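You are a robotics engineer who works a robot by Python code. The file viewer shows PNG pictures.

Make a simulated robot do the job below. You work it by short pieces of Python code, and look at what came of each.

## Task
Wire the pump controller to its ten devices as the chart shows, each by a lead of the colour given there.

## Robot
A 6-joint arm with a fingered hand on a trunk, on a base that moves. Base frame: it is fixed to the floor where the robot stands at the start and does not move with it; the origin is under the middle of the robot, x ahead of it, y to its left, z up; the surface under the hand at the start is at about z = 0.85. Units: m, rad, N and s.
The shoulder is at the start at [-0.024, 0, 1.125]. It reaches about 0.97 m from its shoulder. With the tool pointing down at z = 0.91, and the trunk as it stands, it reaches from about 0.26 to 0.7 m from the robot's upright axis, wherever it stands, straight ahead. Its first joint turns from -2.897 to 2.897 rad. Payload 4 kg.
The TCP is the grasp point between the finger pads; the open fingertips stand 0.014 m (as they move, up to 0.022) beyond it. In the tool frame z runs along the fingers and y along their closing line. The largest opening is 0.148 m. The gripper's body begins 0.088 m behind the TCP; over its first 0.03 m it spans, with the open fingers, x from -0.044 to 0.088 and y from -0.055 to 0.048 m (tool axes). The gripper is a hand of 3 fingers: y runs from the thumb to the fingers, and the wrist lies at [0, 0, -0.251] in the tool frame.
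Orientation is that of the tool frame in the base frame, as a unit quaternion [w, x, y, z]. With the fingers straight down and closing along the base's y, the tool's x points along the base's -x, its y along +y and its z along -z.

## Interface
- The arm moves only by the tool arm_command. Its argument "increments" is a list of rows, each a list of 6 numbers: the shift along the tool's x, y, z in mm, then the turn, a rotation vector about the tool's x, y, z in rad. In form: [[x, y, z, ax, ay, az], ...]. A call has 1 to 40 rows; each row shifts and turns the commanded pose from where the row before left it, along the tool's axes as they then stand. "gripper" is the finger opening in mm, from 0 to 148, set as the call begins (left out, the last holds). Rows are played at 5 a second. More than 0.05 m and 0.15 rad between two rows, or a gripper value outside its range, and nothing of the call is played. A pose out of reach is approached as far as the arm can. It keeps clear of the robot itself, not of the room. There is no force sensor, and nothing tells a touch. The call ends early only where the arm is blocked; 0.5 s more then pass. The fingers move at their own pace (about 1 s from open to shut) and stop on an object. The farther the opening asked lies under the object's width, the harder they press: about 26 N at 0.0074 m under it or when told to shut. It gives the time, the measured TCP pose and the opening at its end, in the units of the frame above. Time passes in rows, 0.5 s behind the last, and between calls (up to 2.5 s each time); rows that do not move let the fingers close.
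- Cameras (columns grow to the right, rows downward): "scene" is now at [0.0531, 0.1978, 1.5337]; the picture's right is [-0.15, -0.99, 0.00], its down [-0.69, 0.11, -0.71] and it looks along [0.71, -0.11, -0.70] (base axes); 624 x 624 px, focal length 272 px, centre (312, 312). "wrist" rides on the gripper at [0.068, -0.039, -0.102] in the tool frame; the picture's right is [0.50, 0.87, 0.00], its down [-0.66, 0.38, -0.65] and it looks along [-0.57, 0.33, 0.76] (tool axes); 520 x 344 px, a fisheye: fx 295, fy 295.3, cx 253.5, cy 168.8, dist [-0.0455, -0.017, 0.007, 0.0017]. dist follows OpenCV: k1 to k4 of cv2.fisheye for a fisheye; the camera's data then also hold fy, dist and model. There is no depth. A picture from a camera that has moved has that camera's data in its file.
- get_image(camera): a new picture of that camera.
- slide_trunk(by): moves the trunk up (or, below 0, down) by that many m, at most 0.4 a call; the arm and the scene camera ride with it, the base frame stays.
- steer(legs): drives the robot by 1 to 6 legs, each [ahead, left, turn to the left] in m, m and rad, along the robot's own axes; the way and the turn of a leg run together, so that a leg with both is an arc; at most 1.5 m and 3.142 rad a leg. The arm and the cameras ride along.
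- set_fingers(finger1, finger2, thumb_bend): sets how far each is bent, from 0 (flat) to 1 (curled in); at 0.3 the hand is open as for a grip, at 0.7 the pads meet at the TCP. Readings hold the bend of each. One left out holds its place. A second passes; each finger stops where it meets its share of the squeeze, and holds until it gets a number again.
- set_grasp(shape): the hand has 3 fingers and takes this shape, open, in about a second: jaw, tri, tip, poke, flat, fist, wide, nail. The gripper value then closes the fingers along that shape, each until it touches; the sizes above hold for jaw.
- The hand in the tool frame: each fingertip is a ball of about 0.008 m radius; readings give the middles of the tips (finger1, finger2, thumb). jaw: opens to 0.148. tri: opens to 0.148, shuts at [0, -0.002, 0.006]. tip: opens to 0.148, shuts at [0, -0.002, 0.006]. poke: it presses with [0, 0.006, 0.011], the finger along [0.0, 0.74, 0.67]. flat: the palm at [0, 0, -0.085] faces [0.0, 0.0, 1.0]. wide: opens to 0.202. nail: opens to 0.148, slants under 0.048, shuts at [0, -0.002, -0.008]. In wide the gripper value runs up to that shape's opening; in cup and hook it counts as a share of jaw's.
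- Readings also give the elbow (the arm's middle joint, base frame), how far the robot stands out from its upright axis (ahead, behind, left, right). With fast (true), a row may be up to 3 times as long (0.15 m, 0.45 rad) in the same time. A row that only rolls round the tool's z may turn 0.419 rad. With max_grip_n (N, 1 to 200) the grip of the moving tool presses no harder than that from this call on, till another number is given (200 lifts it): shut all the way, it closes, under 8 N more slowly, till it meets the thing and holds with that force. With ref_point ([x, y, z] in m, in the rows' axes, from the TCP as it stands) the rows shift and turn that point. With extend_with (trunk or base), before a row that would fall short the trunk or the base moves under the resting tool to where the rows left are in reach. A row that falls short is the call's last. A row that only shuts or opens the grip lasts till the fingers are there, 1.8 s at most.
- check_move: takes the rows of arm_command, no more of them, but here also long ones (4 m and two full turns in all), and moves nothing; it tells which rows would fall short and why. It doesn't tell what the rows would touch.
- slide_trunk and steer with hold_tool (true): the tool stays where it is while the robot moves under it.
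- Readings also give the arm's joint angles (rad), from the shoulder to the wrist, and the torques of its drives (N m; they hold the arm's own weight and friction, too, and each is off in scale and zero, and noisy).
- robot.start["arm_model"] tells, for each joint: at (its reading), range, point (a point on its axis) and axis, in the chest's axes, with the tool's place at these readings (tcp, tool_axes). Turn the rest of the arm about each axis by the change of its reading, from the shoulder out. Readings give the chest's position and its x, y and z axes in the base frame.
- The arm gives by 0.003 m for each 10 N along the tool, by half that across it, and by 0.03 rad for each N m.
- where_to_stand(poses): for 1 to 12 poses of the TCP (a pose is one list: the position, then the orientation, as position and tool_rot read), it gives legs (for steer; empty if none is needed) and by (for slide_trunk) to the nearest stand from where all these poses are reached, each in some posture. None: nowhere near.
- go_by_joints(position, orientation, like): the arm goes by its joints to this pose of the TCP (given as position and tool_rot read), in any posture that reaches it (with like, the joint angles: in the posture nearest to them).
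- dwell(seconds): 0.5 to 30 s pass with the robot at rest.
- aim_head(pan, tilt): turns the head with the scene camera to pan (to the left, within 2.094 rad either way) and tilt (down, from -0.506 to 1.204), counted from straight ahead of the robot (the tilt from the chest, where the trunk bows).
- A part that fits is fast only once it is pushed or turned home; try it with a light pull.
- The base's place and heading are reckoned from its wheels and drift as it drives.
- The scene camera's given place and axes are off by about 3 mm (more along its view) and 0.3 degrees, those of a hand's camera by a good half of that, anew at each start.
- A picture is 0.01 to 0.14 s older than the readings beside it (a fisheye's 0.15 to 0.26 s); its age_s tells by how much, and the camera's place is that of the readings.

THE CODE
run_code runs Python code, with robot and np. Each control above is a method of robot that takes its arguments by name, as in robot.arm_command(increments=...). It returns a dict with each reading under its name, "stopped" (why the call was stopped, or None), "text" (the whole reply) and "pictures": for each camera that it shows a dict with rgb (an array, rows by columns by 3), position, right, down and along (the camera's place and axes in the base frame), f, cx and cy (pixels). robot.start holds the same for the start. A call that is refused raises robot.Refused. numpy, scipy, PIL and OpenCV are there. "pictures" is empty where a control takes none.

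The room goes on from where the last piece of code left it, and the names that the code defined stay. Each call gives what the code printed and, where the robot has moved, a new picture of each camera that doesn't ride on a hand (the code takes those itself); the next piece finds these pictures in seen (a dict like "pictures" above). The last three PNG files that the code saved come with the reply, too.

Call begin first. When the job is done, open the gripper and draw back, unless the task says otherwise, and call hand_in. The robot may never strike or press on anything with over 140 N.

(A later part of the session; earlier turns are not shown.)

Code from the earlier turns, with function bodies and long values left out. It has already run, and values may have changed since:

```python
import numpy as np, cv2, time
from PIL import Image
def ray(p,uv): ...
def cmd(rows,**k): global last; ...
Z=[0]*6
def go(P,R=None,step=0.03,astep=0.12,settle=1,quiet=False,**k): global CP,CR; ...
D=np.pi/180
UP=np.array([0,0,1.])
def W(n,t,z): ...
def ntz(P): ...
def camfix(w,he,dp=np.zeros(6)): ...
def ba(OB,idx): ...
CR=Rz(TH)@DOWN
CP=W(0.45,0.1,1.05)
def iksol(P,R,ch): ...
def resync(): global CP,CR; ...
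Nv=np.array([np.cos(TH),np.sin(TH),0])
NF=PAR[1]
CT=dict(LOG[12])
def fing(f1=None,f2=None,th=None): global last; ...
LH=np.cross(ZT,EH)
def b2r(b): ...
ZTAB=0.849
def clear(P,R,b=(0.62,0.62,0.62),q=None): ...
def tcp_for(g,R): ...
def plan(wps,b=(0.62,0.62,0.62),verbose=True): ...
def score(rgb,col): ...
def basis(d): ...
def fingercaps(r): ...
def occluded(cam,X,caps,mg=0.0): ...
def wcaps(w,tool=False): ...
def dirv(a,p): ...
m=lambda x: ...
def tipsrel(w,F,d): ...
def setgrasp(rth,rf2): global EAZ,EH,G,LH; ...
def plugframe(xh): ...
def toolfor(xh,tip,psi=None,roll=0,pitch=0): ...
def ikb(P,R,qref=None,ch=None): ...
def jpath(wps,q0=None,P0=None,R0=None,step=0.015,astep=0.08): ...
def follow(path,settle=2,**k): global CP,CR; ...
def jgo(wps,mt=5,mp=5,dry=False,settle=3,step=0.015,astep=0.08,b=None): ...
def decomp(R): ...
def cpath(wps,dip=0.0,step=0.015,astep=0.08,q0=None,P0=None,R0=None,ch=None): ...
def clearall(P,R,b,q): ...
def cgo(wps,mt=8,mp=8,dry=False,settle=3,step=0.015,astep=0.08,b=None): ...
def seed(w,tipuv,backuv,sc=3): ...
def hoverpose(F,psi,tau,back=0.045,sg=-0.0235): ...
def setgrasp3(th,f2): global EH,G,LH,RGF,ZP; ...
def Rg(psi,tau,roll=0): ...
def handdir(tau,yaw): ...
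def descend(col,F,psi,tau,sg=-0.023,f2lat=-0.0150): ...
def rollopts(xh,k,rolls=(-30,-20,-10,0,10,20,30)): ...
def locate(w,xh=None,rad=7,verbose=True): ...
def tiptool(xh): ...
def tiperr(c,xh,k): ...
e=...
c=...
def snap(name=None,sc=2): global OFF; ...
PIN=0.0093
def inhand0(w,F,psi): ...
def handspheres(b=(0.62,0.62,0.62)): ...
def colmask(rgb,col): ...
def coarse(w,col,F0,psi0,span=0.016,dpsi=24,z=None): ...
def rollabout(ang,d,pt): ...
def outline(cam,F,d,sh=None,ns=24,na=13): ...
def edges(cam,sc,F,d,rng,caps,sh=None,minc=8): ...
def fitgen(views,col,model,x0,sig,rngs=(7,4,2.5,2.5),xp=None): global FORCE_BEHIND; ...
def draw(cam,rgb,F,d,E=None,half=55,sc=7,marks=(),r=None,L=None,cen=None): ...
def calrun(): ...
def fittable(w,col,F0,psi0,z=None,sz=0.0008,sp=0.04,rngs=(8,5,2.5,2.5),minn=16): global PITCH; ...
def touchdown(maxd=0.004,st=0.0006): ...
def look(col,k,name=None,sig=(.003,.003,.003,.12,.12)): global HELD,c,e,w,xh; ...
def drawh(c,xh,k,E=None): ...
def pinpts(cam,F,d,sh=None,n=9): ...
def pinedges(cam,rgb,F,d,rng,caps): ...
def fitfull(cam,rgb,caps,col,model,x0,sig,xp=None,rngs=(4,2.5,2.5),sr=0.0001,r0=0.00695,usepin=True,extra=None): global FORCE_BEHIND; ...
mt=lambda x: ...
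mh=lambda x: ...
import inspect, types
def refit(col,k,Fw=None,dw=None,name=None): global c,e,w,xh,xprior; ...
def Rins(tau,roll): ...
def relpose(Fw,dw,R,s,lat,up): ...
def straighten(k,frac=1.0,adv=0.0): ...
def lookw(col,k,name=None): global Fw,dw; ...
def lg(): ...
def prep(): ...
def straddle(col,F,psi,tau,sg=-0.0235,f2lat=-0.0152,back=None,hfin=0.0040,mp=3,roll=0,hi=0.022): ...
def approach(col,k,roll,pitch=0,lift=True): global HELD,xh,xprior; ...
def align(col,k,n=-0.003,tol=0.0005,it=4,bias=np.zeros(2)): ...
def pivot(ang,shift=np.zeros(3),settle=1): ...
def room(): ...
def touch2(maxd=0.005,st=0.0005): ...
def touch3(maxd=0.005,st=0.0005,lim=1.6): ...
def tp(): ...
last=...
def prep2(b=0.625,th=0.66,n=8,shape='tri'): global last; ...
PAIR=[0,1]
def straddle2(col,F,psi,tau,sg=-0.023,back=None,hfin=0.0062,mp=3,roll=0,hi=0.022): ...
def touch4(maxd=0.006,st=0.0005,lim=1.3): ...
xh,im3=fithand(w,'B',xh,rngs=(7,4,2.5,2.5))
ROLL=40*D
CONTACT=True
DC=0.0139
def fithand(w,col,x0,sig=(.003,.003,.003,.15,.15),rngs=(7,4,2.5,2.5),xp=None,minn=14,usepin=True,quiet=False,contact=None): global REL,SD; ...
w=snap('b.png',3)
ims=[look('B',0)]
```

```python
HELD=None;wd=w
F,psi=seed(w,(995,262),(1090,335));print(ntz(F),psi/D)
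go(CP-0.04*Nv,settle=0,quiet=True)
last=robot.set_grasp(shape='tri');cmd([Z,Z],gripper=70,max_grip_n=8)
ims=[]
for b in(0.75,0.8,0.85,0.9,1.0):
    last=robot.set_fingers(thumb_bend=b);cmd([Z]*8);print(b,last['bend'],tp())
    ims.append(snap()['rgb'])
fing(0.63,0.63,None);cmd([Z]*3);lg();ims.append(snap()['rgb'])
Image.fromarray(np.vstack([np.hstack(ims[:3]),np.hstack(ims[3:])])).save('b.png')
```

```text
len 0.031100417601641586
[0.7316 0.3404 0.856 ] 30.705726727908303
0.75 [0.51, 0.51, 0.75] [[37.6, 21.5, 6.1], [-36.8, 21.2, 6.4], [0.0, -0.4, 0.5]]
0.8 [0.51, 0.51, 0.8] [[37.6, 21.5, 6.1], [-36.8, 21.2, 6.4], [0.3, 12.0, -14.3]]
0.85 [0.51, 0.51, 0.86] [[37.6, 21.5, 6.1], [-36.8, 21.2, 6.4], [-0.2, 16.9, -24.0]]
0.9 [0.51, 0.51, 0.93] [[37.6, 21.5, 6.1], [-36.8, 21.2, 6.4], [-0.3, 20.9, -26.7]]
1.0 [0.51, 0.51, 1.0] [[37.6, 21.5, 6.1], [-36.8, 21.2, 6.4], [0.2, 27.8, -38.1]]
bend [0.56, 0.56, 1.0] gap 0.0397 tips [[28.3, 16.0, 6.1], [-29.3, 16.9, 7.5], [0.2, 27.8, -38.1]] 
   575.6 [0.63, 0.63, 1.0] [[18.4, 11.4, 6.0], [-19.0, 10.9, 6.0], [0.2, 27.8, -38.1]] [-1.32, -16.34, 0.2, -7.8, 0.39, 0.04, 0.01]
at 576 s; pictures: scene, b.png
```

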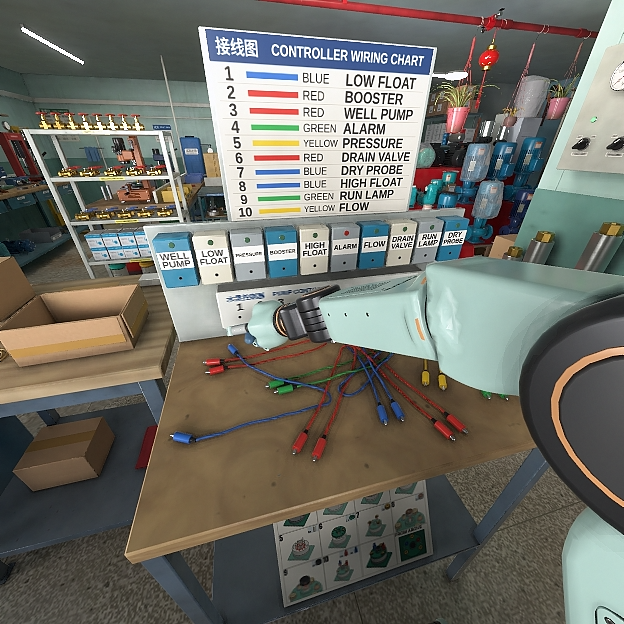

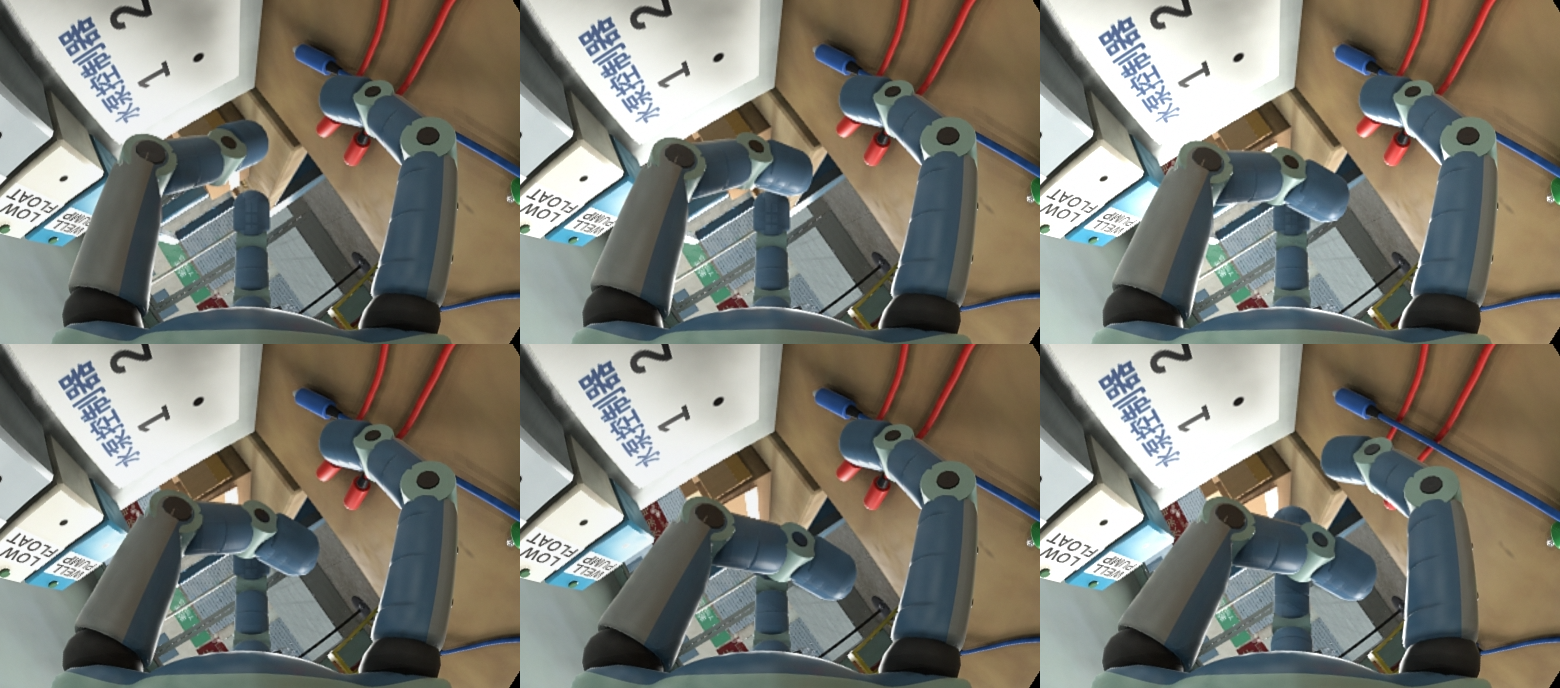

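```python
def onx(uv,x):
    r_=ray(CT,uv);o=CT['position'];return o+r_*(x-o[0])/r_[0]
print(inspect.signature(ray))
pip_=onx(np.array([183.,172]),0.010);dip_=onx(np.array([280.,196]),0.009);print(pip_,dip_)
_handspheres=globals().get('_handspheres',handspheres);_fingercaps=globals().get('_fingercaps',fingercaps)
TPIP=np.array([0,pip_[1],pip_[2]]);TDIP=np.array([0,dip_[1],dip_[2]]);TTIP=np.array([0,0.0278,-0.0381])
def handspheres(b=(0.62,0.62,0.62)):
    sp=_handspheres(b)
    if b[2]>0.92: sp[8:11]=[(TTIP,0.009,'ttip'),(TDIP,0.0105,'tdip'),(TPIP,0.0135,'tpip')]
    return sp
def fingercaps(r):
    caps=_fingercaps(r)
    if r['bend'][2]>0.92: caps[6:9]=[(TTIP,TDIP,0.0105),(TDIP,TPIP,0.0115),(TPIP,np.array([0,-0.037,-0.095]),0.013)]
    return caps
P,R=hoverpose(F,psi,44*D,back=0.04)
Pg=tcp_for(F-0.023*dirv(psi,0)+0.004*UP,R)
print([ (n,round((NF-(Pg+R@c_)@Nv-r)*1000,1),round(((Pg+R@c_)[2]-r-ZTAB)*1000,1)) for c_,r,n in handspheres((0.64,0.64,1.0))],np.round(ikb(Pg,R)[0],2))
for rl in(0,5,10): 
    R=Rg(psi,44*D,rl*D);print(rl,ikb(tcp_for(F-0.023*dirv(psi,0)+0.004*UP,R),R))
```

```text
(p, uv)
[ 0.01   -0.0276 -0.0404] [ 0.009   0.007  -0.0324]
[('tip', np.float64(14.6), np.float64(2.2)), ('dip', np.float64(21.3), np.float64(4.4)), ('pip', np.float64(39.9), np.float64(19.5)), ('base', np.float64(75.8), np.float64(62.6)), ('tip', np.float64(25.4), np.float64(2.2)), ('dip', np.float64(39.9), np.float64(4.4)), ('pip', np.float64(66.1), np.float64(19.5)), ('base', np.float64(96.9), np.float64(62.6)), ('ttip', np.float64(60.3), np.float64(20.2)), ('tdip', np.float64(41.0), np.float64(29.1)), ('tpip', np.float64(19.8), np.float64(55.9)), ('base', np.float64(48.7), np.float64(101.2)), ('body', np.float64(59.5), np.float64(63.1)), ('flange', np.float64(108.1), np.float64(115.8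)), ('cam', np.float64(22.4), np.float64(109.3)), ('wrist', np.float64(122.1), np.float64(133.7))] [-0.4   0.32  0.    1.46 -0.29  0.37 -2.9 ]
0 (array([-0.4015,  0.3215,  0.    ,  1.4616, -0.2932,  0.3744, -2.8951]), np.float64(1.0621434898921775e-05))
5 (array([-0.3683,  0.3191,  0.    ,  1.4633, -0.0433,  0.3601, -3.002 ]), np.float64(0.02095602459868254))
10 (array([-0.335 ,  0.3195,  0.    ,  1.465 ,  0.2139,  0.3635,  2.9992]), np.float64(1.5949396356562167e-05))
at 576 s; pictures: none, as the robot has not moved
```

```python
last=robot.set_grasp(shape='tri');cmd([Z,Z],gripper=70,max_grip_n=7)
last=robot.set_fingers(finger1=1.0);cmd([Z]*20);lg()
fing(None,0.635,0.635);cmd([Z]*5);lg()
w=snap('b.png',3)
```

```text
584.7 [0.99, 0.51, 0.35] [[-17.3, -9.8, -42.8], [-36.8, 22.1, 5.3], [0.0, -42.8, 6.6]] [-1.24, -16.19, 0.34, -7.64, 0.44, 0.02, 0.01]
bend [1.0, 0.56, 0.37] gap 0.0381 tips [[-17.6, -10.2, -45.2], [-28.0, 15.1, 6.5], [0.2, -21.0, 3.0]] 
   587.5 [1.0, 0.63, 0.64] [[-17.6, -10.2, -45.2], [-18.4, 11.2, 5.3], [0.8, -14.6, -1.6]] [-1.2, -16.41, 0.56, -8.15, 0.45, 0.08, -0.01]
at 587 s; pictures: scene, b.png
```

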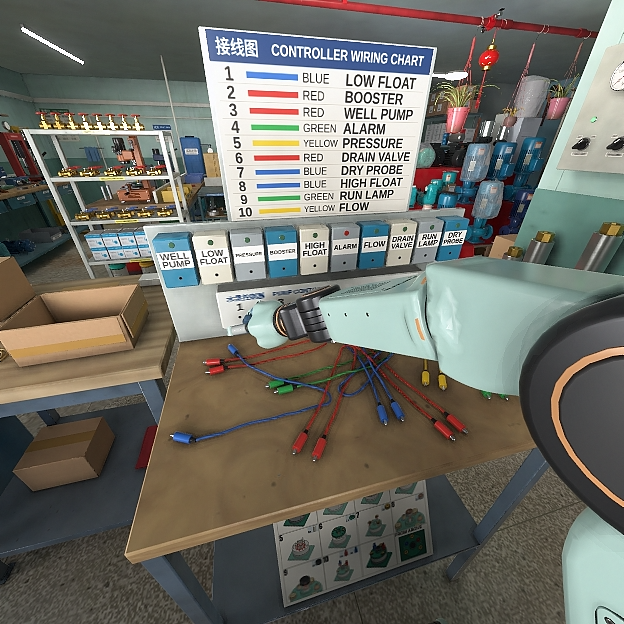

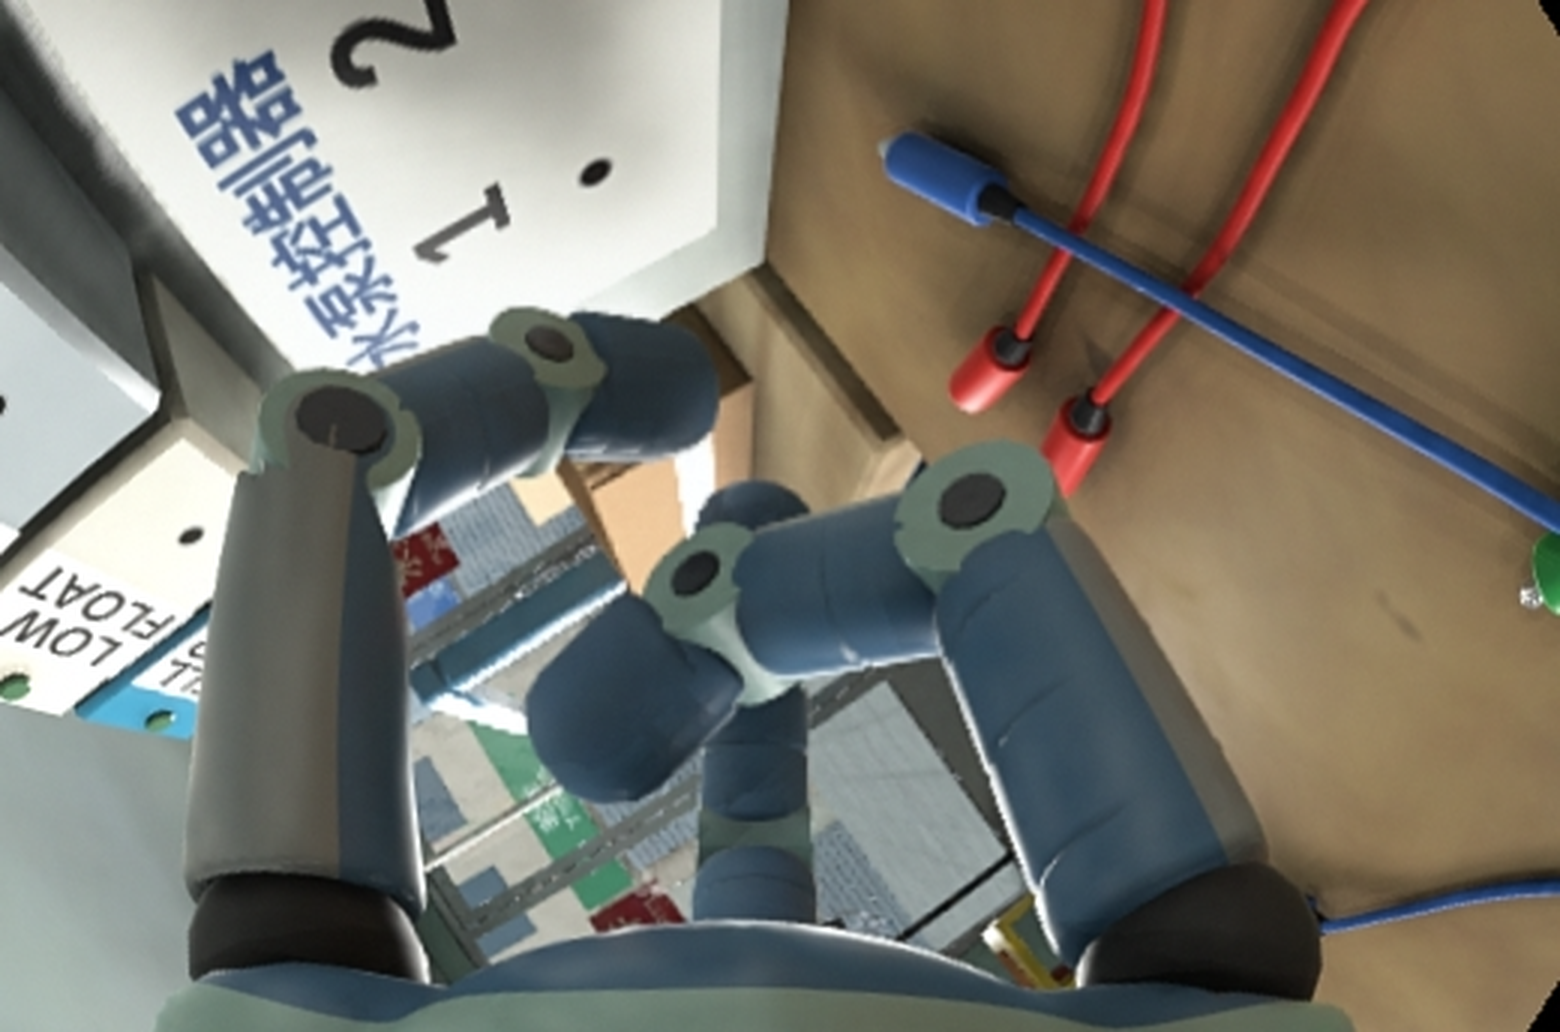

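```python
def prep3(b=0.635,n=8):
    global last
    last=robot.set_grasp(shape='tri');cmd([Z,Z],gripper=62,max_grip_n=n)
    last=robot.set_fingers(thumb_bend=1.0)
    for i in range(8):
        cmd([Z]*5)
        if last['bend'][2]>0.975: break
    last=robot.set_fingers(finger1=b,finger2=b);cmd([Z]*6);lg()
prep3()
P,R=hoverpose(F,psi,44*D,back=0.045)
print(ikb(P,R))
R2=Rg(psi-6*D,44*D);print(ikb(P,R2))
go(CP+0.03*UP-0.03*Nv,settle=0,quiet=True)
cgo([(P-0.01*Nv,R2)],mt=5,mp=5,dry=True)
```

```text
597.8 [0.63, 0.63, 1.0] [[19.2, 10.8, 6.7], [-18.9, 11.6, 6.3], [0.4, 28.3, -38.1]] [-1.17, -16.29, 0.57, -7.98, 0.38, 0.04, 0.0]
(array([-0.3641,  0.2452,  0.    ,  1.4871, -0.1854,  0.4151, -3.002 ]), np.float64(0.004364403959426415))
(array([-0.4021,  0.2508,  0.    ,  1.4831, -0.4264,  0.4453, -2.7041]), np.float64(3.105115365109716e-08))
cgo False 9 rows dip 0 err 0.1521 jump 0.26 table 31.1 tip panel 35.8 tip j6 0.26..0.43 qend [-0.41  0.23  0.    1.52 -0.45  0.43  3.  ]
at 599 s; pictures: scene
```

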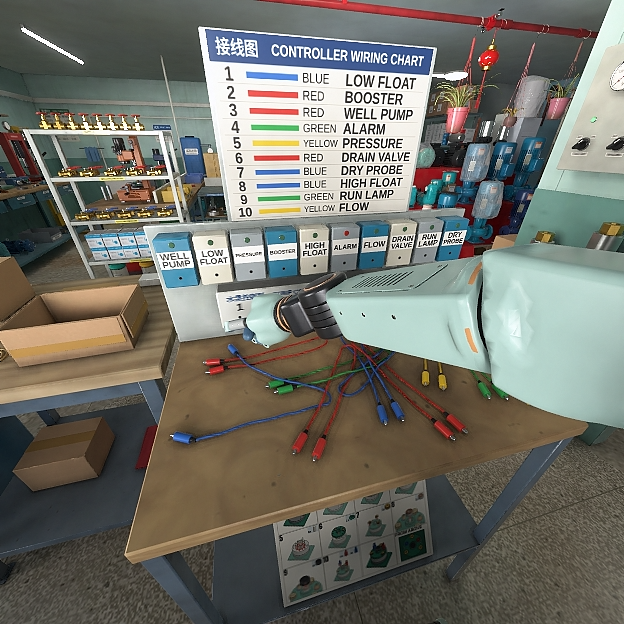

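```python
src=inspect.getsource(cpath).replace("if abs(da)>0.6: da+=","da+=");exec(src)
Ph=W(0.62,0.29,0.96)
cgo([(Ph,R2),(P-0.01*Nv,R2)],mt=5,mp=5,astep=0.12);w=snap('b.png',3)
F,psi=coarse(w,'B',F,psi);F,psi,im=fittable(w,'B',F,psi,sz=0.003,sp=0.1);Image.fromarray(im).save('a.png')
```

```text
cgo True 65 rows dip 0 err 0.0000 jump 0.13 table 31.1 tip panel 35.8 tip j6 0.28..0.51 qend [-0.41  0.23  0.    1.52 -0.45  0.43 -2.67]
at ntz [0.6926 0.3083 0.9021] err [-0.1  1.1  0.4] [-6.   0.8  1.6] j [-0.415, 0.227, 0.0, 1.518, -0.459, 0.442, -2.67]
coarse 0.81 moved 6.0 mm
fit ntz [0.7277 0.3358 0.8558] psi 37.3 pitch 0.3 {0: (40, -0.02), 1: (13, -0.0), 3: (6, -0.14), 4: (6, -0.19)}
at 613 s; pictures: scene, b.png, a.png
```

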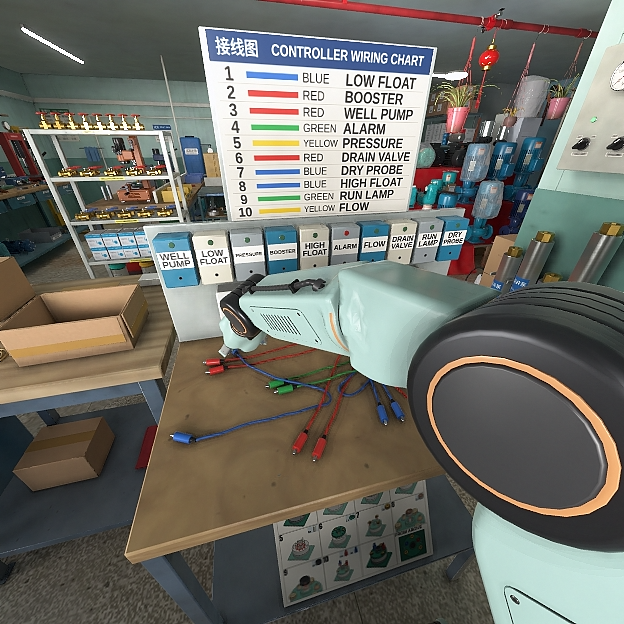

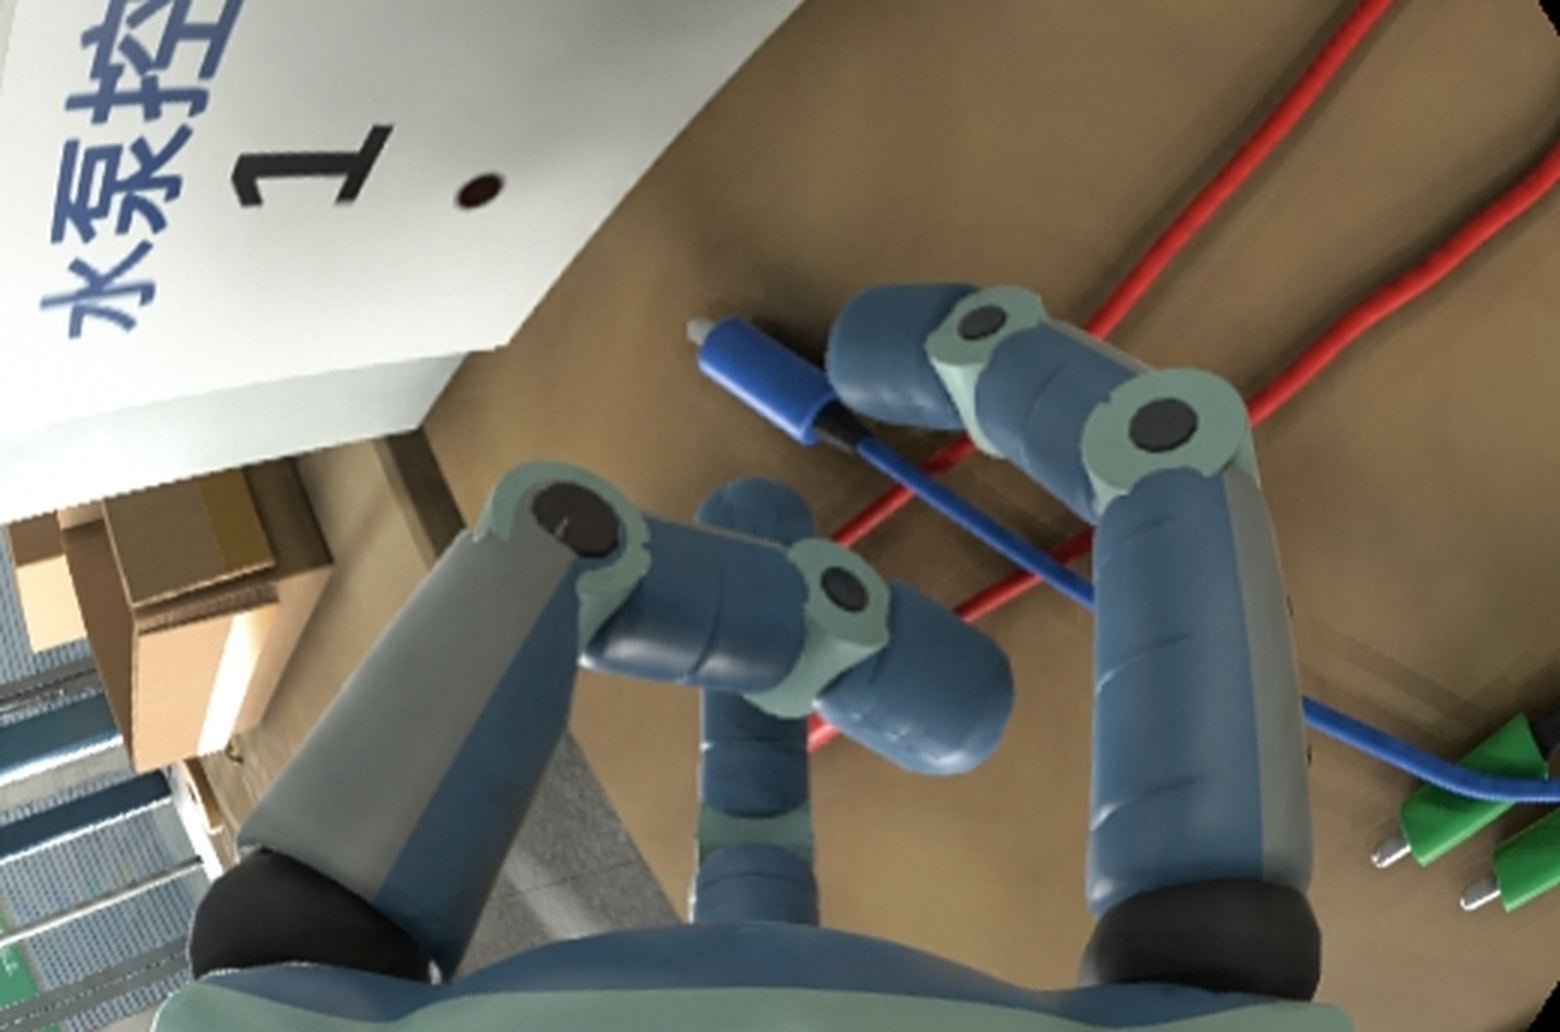

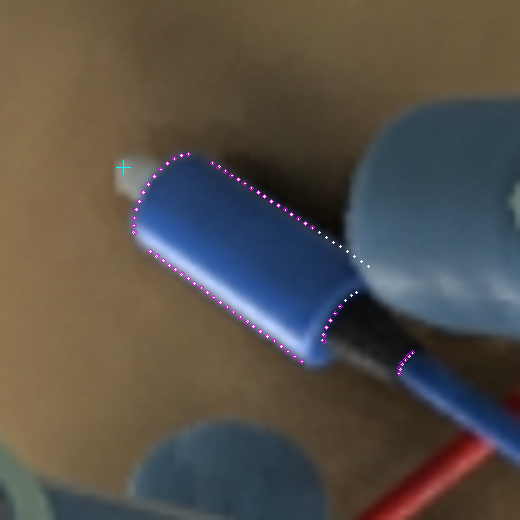

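```python
def straddle2(col,F,psi,tau,sg=-0.023,back=None,hfin=0.0052,mp=3,roll=0,hi=0.022,dpsi=0):
    R=Rg(psi+dpsi,tau,roll);ims=[];back=np.zeros(3) if back is None else back
    m_=np.array(last['fingertips'])[PAIR].mean(0);d=dirv(psi,0)
    P=F+sg*d-R@m_
    cgo([(P+hi*UP+back,R)],mt=3,mp=mp,settle=0,step=0.012)
    go(P+0.0155*UP+0.5*back,settle=2,step=0.005,quiet=True)
    for h in(0.0095,hfin):
        w=snap();F,psi,im=fittable(w,col,F,psi,rngs=(6,4,2.5,2.5));o=tipsrel(w,F,dirv(psi,0))[PAIR].mean(0);ims.append(im)
        d=dirv(psi,0);lat=np.cross(UP,d);g=CP+CR@m_;R=Rg(psi+dpsi,tau,roll) if h>0.009 else CR
        dg=d*(sg-o[0])-lat*o[1]-UP*(o[2]-h)
        if np.linalg.norm(dg[:2])>0.009 or abs(dg[2])>0.011: Image.fromarray(np.hstack(ims)).save('a.png');raise RuntimeError('large correction %s'%dg)
        if h>0.009 and not back.any(): go(g+dg*[1,1,0]-R@m_,R,settle=0,quiet=True)
        go(g+dg-R@m_,R,step=0.003,settle=2,quiet=True)
    w=snap();F,psi,im=fittable(w,col,F,psi,rngs=(5,2.5,2.5));o=tipsrel(w,F,dirv(psi,0));ims.append(im);print('tq',last['joint torques'],'j',last['joint angles'])
    return F,psi,o,ims
F,psi,o,ims=straddle2('B',F,psi,44*D,sg=-0.024,dpsi=-8*D)
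fing(0.65,0.65,None);cmd([Z]);lg()
print(touch4(lim=1.8))
w=snap('b.png',3);F,psi,im=fittable(w,'B',F,psi,rngs=(5,2.5,2.5));o=tipsrel(w,F,dirv(psi,0));lg()
```

```text
cgo True 3 rows dip 0 err 0.0000 jump 0.07 table 19.4 tip panel 16.8 tip j6 0.42..0.43 qend [-0.4   0.29  0.    1.45 -0.31  0.42 -2.87]
at ntz [0.7108 0.325  0.8898] err [ 1.  -0.7 -0.2] [-4.7  1.6 -1.3] j [-0.407, 0.293, 0.0, 1.445, -0.321, 0.426, -2.857]
fit ntz [0.7279 0.3361 0.8566] psi 36.4 pitch 2.0 {0: (29, -0.03), 1: (13, -0.04), 3: (8, -0.09), 4: (6, -0.09)}
tips rel plug (along,left,up) f1,f2,th [[-27.5, -18.4, 16.7], [-23.5, 17.9, 15.7], [-69.2, 4.6, 36.2]]
fit ntz [0.7269 0.3364 0.8558] psi 37.0 pitch 1.4 {0: (30, 0.04), 1: (13, 0.0), 3: (9, -0.08), 4: (3, -0.07)}
tips rel plug (along,left,up) f1,f2,th [[-26.4, -17.9, 8.9], [-21.6, 18.3, 7.8], [-67.6, 6.0, 28.4]]
fit ntz [0.7276 0.3359 0.8562] psi 36.8 pitch 1.6 {0: (31, 0.02), 1: (13, -0.05), 3: (9, -0.07), 4: (3, -0.04)}
tips rel plug (along,left,up) f1,f2,th [[-26.5, -18.0, 7.0], [-22.4, 15.7, 7.9], [-67.8, 5.7, 26.7]]
tq [-2.56, -19.27, 0.52, -7.49, 0.05, -0.41, -0.07] j [-0.408, 0.307, 0.0, 1.47, -0.37, 0.391, -2.8]
bend [0.65, 0.65, 1.0] gap 0.036 tips [[14.0, 8.8, 5.7], [-14.4, 8.2, 5.9], [-0.1, 28.9, -38.8]] 
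   619.7 [0.65, 0.65, 1.0] [[14.0, 8.8, 5.7], [-14.4, 8.2, 5.9], [-0.1, 28.9, -38.8]] [-2.1, -19.62, 0.46, -7.85, -0.05, -0.71, -0.01]
  down 0.5 dtq [ 0.04  0.   -0.01] dz 0.0 [0 0 0]
  down 1.0 dtq [ 0.02 -0.04 -0.05] dz -2.1 [0 0 0]
  down 1.5 dtq [-0.2   0.14  0.04] dz -1.8 [0 0 0]
  down 2.0 dtq [0.52 0.26 0.09] dz -2.0 [0 0 0]
  down 2.5 dtq [-0.37  0.15 -0.09] dz -1.7 [0 1 0]
  down 3.0 dtq [-0.04  0.3   0.09] dz -3.7 [0 1 0]
  down 3.5 dtq [0.2  0.65 0.12] dz -3.8 [0 1 0]
  down 4.0 dtq [ 0.1  -0.01 -0.06] dz -3.8 [0 1 0]
  down 4.5 dtq [-0.27 -0.04  0.02] dz -3.8 [0 1 0]
  down 5.0 dtq [0.26 0.56 0.12] dz -5.5 [0 1 0]
  down 5.5 dtq [0.54 0.98 0.11] dz -6.4 [1 1 0]
  down 6.0 dtq [1.71 1.91 0.37] dz -4.9 [1 1 0]
tq
fit ntz [0.727  0.3358 0.8559] psi 36.8 pitch 0.2 {0: (29, 0.06), 1: (13, -0.0), 3: (8, -0.02), 4: (2, 0.0)}
tips rel plug (along,left,up) f1,f2,th [[-23.1, -14.5, 4.6], [-20.4, 14.4, 3.9], [-66.5, 6.1, 21.7]]
   626.8 [0.65, 0.65, 1.0] [[14.2, 7.7, 5.3], [-14.8, 9.1, 4.8], [-0.1, 28.9, -38.8]] [-1.7, -17.91, 0.25, -5.94, 0.11, -0.34, -0.04]
at 627 s; pictures: scene, b.png
```

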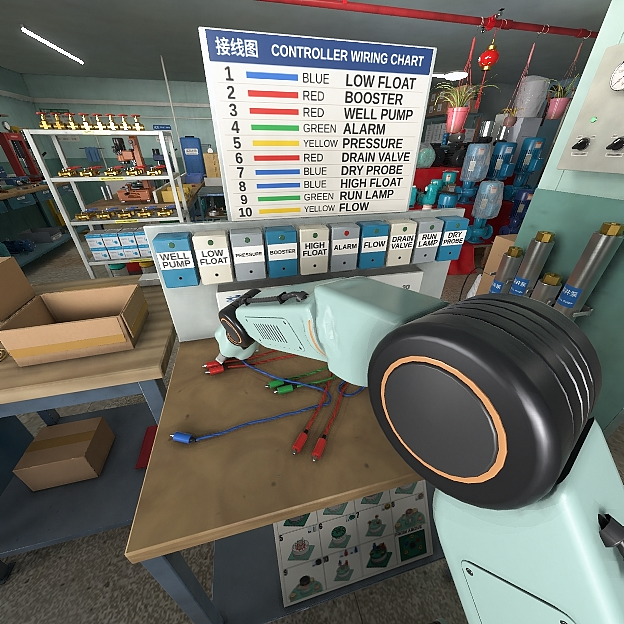

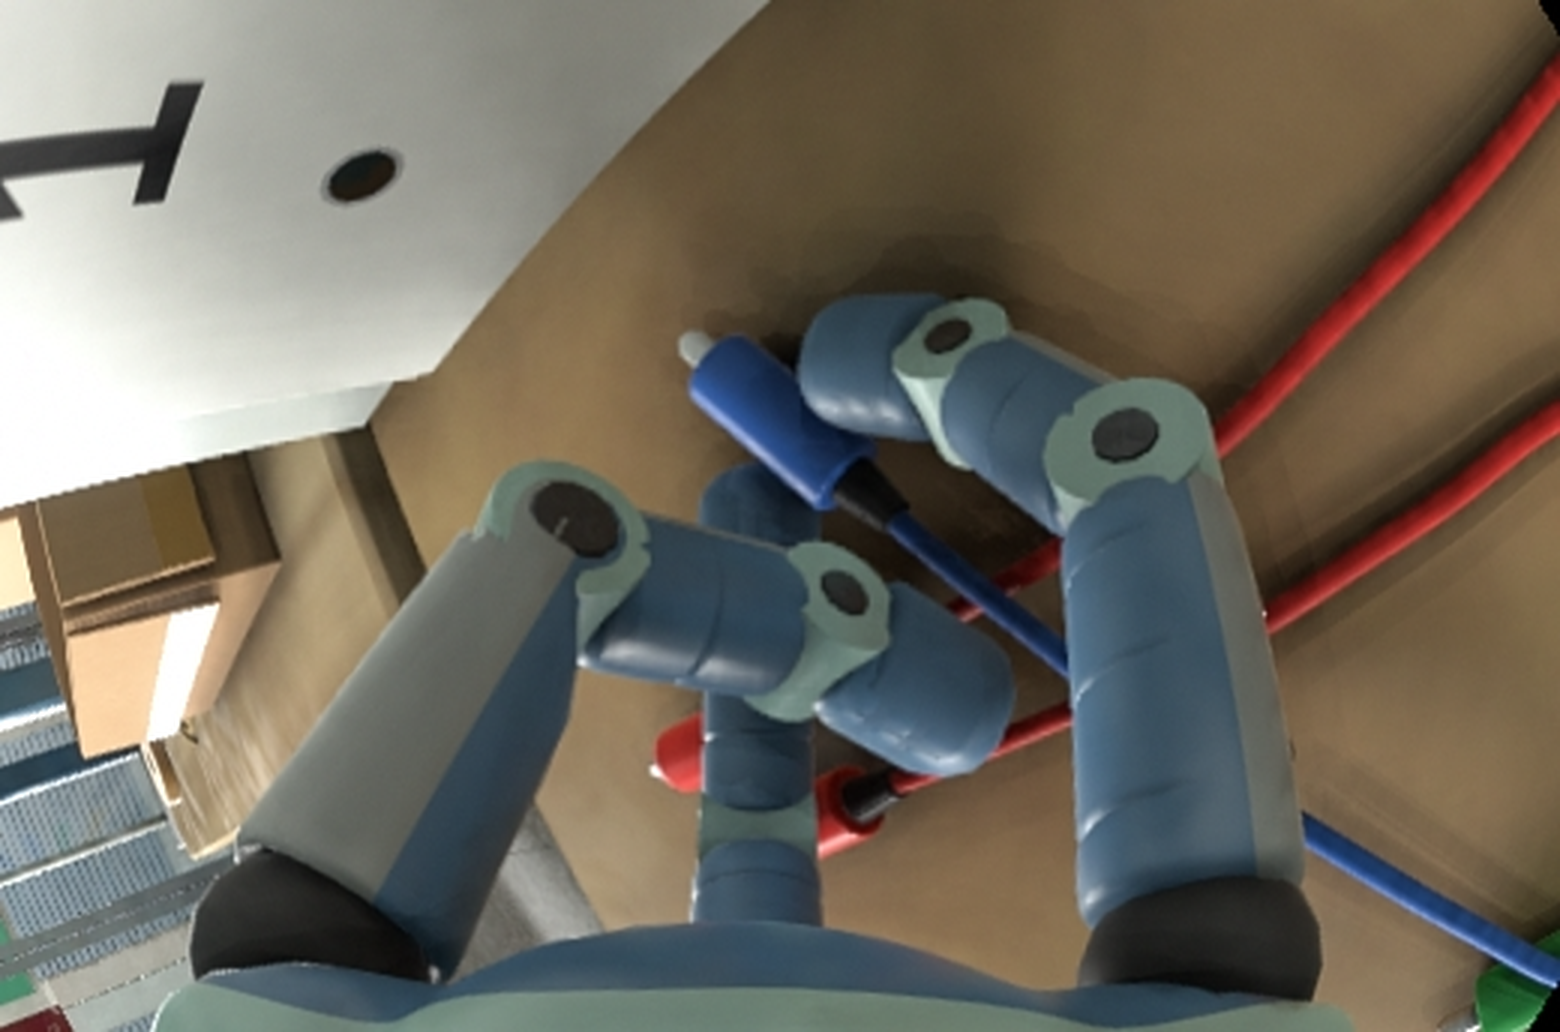

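```python
go(CP+0.0008*UP,settle=0,quiet=True,max_grip_n=10)
x_before=inhand0(w,F,psi)
fing(0.68,0.68,None);cmd([Z]);lg()
w=snap();xh,im1=fithand(w,'B',x_before,rngs=(7,4,2.5,2.5),contact=False)
go(CP+0.015*UP-0.006*Nv,step=0.003,settle=1,quiet=True);lg()
w=snap('b.png',3);xh,im2=fithand(w,'B',xh,rngs=(7,4,2.5,2.5),contact=False)
for i in range(2): cmd([Z,Z]);lg()
w=snap('b.png',3);xh,im3=fithand(w,'B',xh,rngs=(7,4,2.5,2.5),contact=False);Image.fromarray(np.hstack([im1,im2,im3])).save('a.png')
rollopts(xh,0,(-30,-20,-10,0,10))
```

```text
bend [0.66, 0.66, 1.0] gap 0.0381 tips [[13.0, 6.5, 7.1], [-13.2, 6.1, 6.7], [-0.4, 27.4, -39.1]] 
   630.1 [0.66, 0.66, 1.0] [[12.0, 7.0, 6.0], [-11.7, 6.5, 6.5], [0.1, 28.4, -40.3]] [-2.31, -18.79, 0.3, -7.19, 0.04, -0.43, 0.02]
hand tip [ -2.1 -13.9  31.4] tau 41.3 yaw -2.7 r 6.92 n [19, 13, 6, 9] sd 0.8 maxres 0.06 rel [[-23.8, -12.6, 5.3], [-21.9, 11.1, 5.3], [-69.8, 1.5, 26.0]]
   631.8 [0.66, 0.66, 1.0] [[12.4, 7.9, 6.8], [-13.4, 6.7, 7.5], [0.1, 28.4, -40.3]] [-2.11, -19.47, 0.25, -8.37, 0.0, -0.73, 0.0]
hand tip [ -1.  -12.9  31.5] tau 41.8 yaw -0.1 r 6.94 n [21, 13, 9, 3, 9] sd 0.6 maxres 0.05 rel [[-22.7, -13.3, 4.6], [-21.3, 12.4, 4.9], [-69.4, -0.9, 26.0]]
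   632.4 [0.66, 0.66, 1.0] [[12.4, 7.9, 6.8], [-13.4, 6.7, 7.5], [0.1, 28.4, -40.3]] [-2.2, -19.39, 0.23, -7.91, -0.03, -0.74, 0.01]
   632.8 [0.66, 0.66, 1.0] [[12.4, 7.9, 6.8], [-13.4, 6.7, 7.5], [0.1, 28.4, -40.3]] [-2.05, -19.36, 0.1, -7.86, -0.02, -0.72, 0.0]
hand tip [ -1.  -12.9  31.6] tau 41.8 yaw -0.2 r 6.94 n [21, 13, 9, 2, 9] sd 0.6 maxres 0.1 rel [[-22.7, -13.3, 4.6], [-21.3, 12.5, 4.9], [-69.4, -0.9, 26.0]]
0 -30: j5 -1.02 j6 1.14/1.13 j7 -2.44 e0.000
   -20: j5 -0.89 j6 1.02/1.01 j7 -2.41 e0.000
   -10: j5 -0.74 j6 0.89/0.87 j7 -2.40 e0.000
   0: j5 -0.57 j6 0.75/0.72 j7 -2.43 e0.000
   10: j5 -0.35 j6 0.62/0.57 j7 -2.51 e0.000
at 633 s; pictures: scene, b.png, a.png
```

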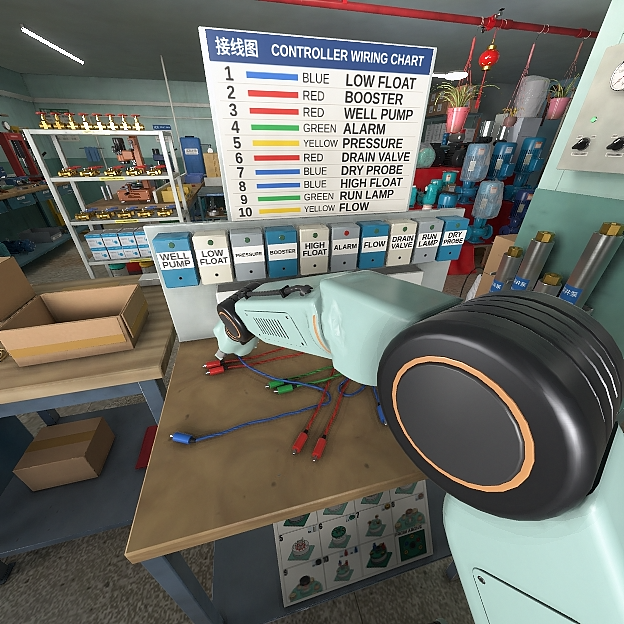

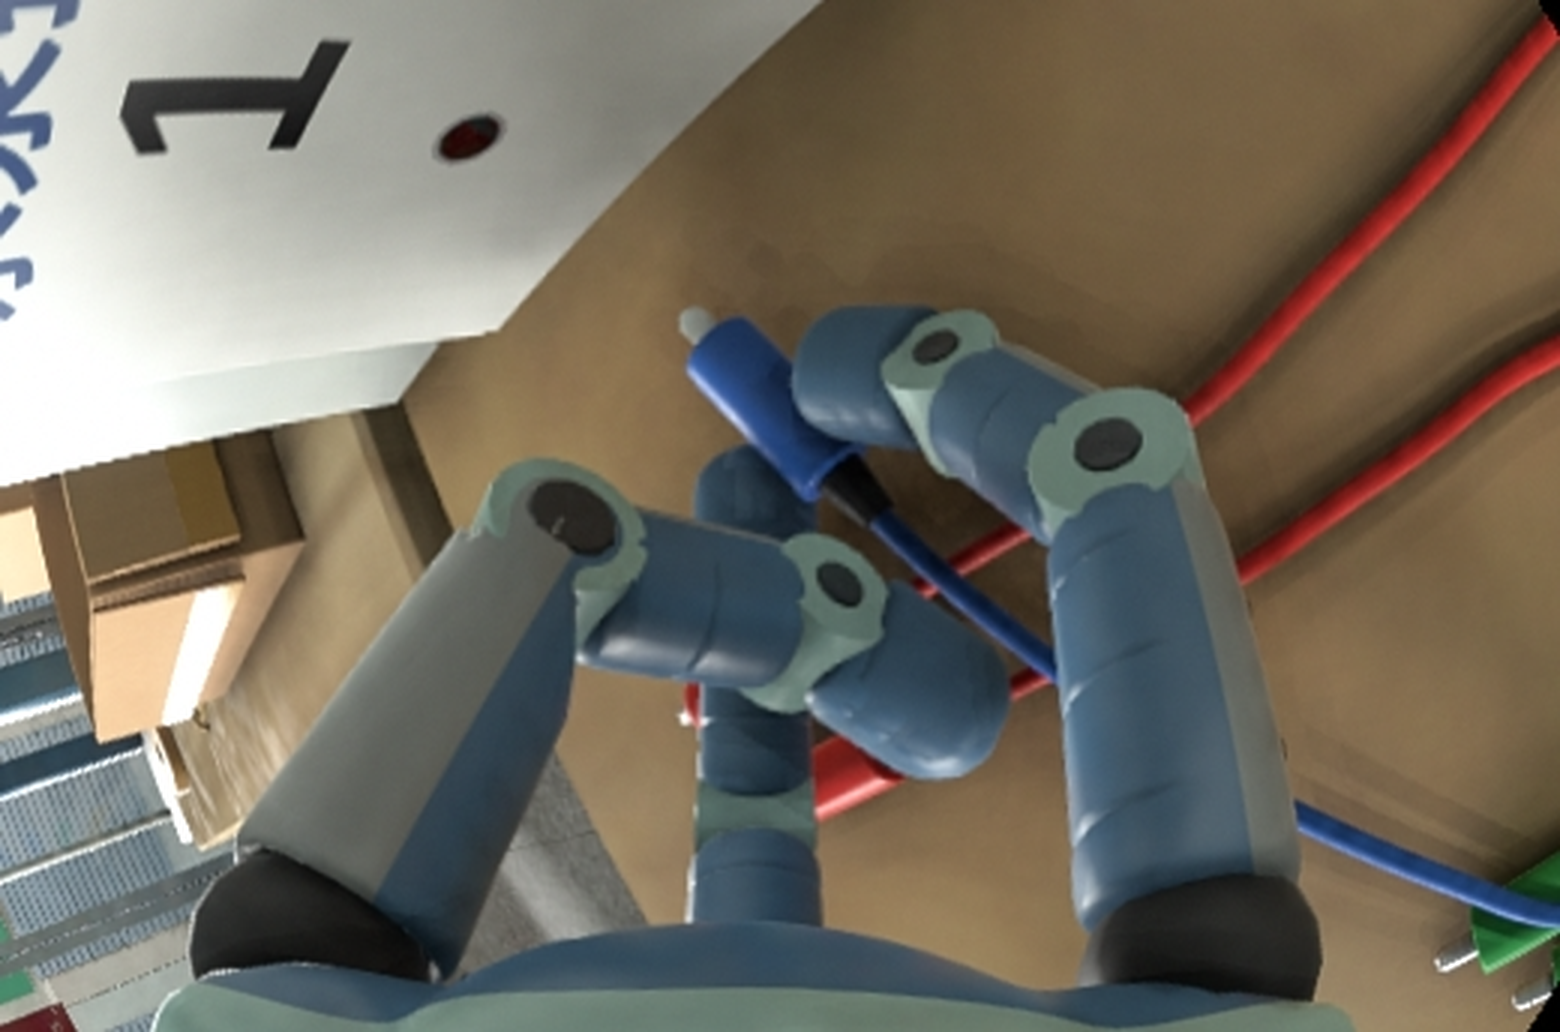

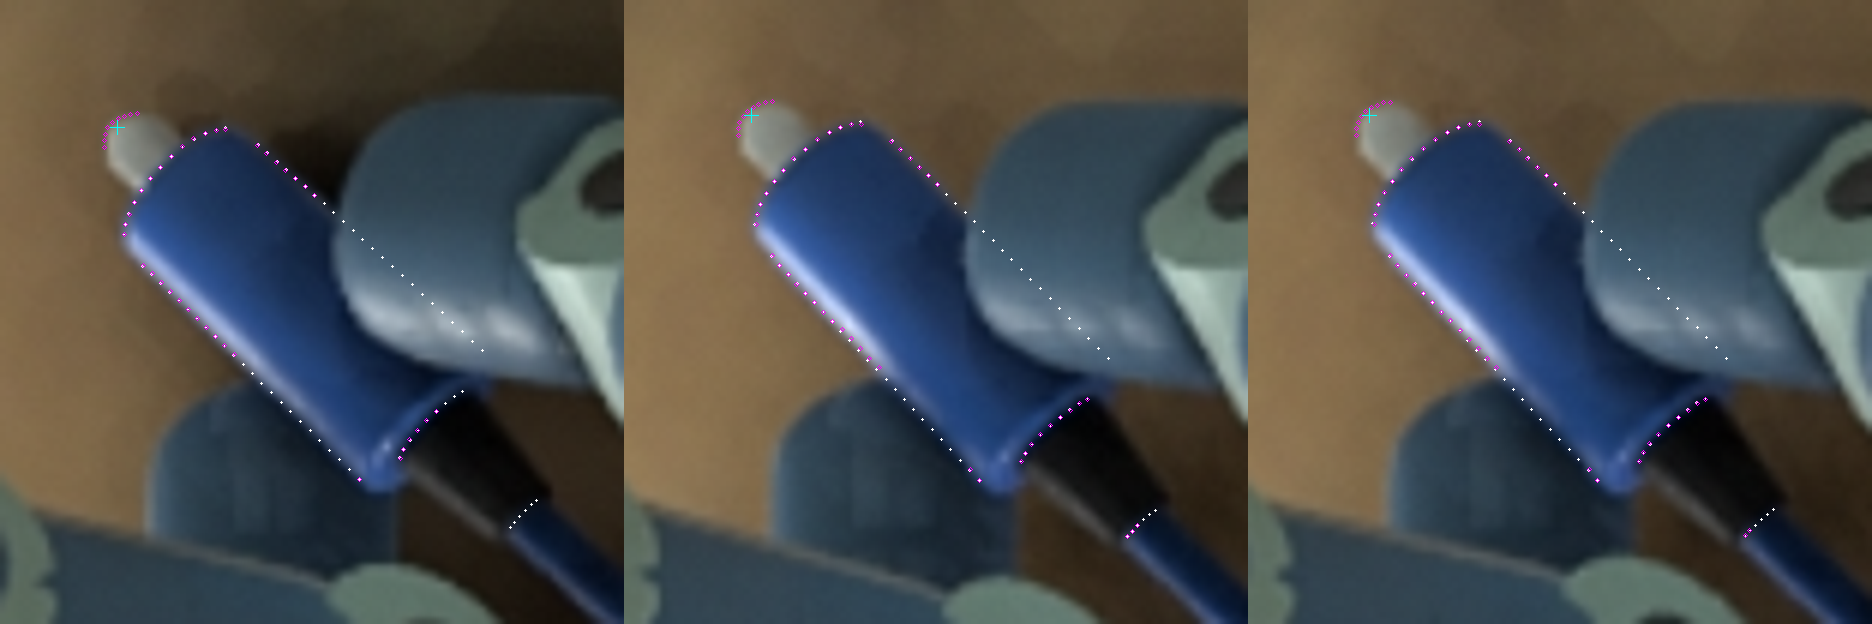

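```python
CONTACT=False;ROLL=0
ims=approach('B',0,ROLL);lg()
def align2(col,k,n=-0.003,tol=0.00055,it=5,back=0.006,bias=np.zeros(2),gain=0.85):
    ims=[]
    for i in range(it):
        dv=-W(e[0]-n,e[1]-bias[0],e[2]-bias[1])*(1 if i==0 else gain);P=CP+dv
        follow([(P-back*Nv,CR),(P-back*Nv,CR),(P-back*Nv*0.66,CR),(P-back*Nv*0.33,CR),(P,CR)],settle=2);ims.append(look(col,k))
        if np.linalg.norm(e[1:]-bias)<tol and abs(e[0]-n)<0.0015: break
    return ims
ims+=align2('B',0);lg()
Image.fromarray(np.hstack(ims[-3:])).save('a.png');w=snap('b.png',3)
```

```text
cgo False 11 rows dip 0 err 0.0000 jump 0.10 table 23.7 plug panel 2.3 plug j6 0.43..0.72 qend [-0.5   0.21  0.    1.41 -0.64  0.72 -2.33]
Traceback (most recent call last):
  File "code115", line 2, in <module>
    ims=approach('B',0,ROLL);lg()
  File "code88", line 6, in approach
    cgo(wps+[(P,R)],mt=3,mp=6,settle=2,step=0.012,astep=0.06);lg()
    ~~~^^^^^^^^^^^^^^^^^^^^^^^^^^^^^^^^^^^^^^^^^^^^^^^^^^^^^^
  File "code30", line 42, in cgo
    if not ok: raise RuntimeError('plan rejected')
               ^^^^^^^^^^^^^^^^^^^^^^^^^^^^^^^^^^^
RuntimeError: plan rejected
at 633 s; pictures: none, as the robot has not moved
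```

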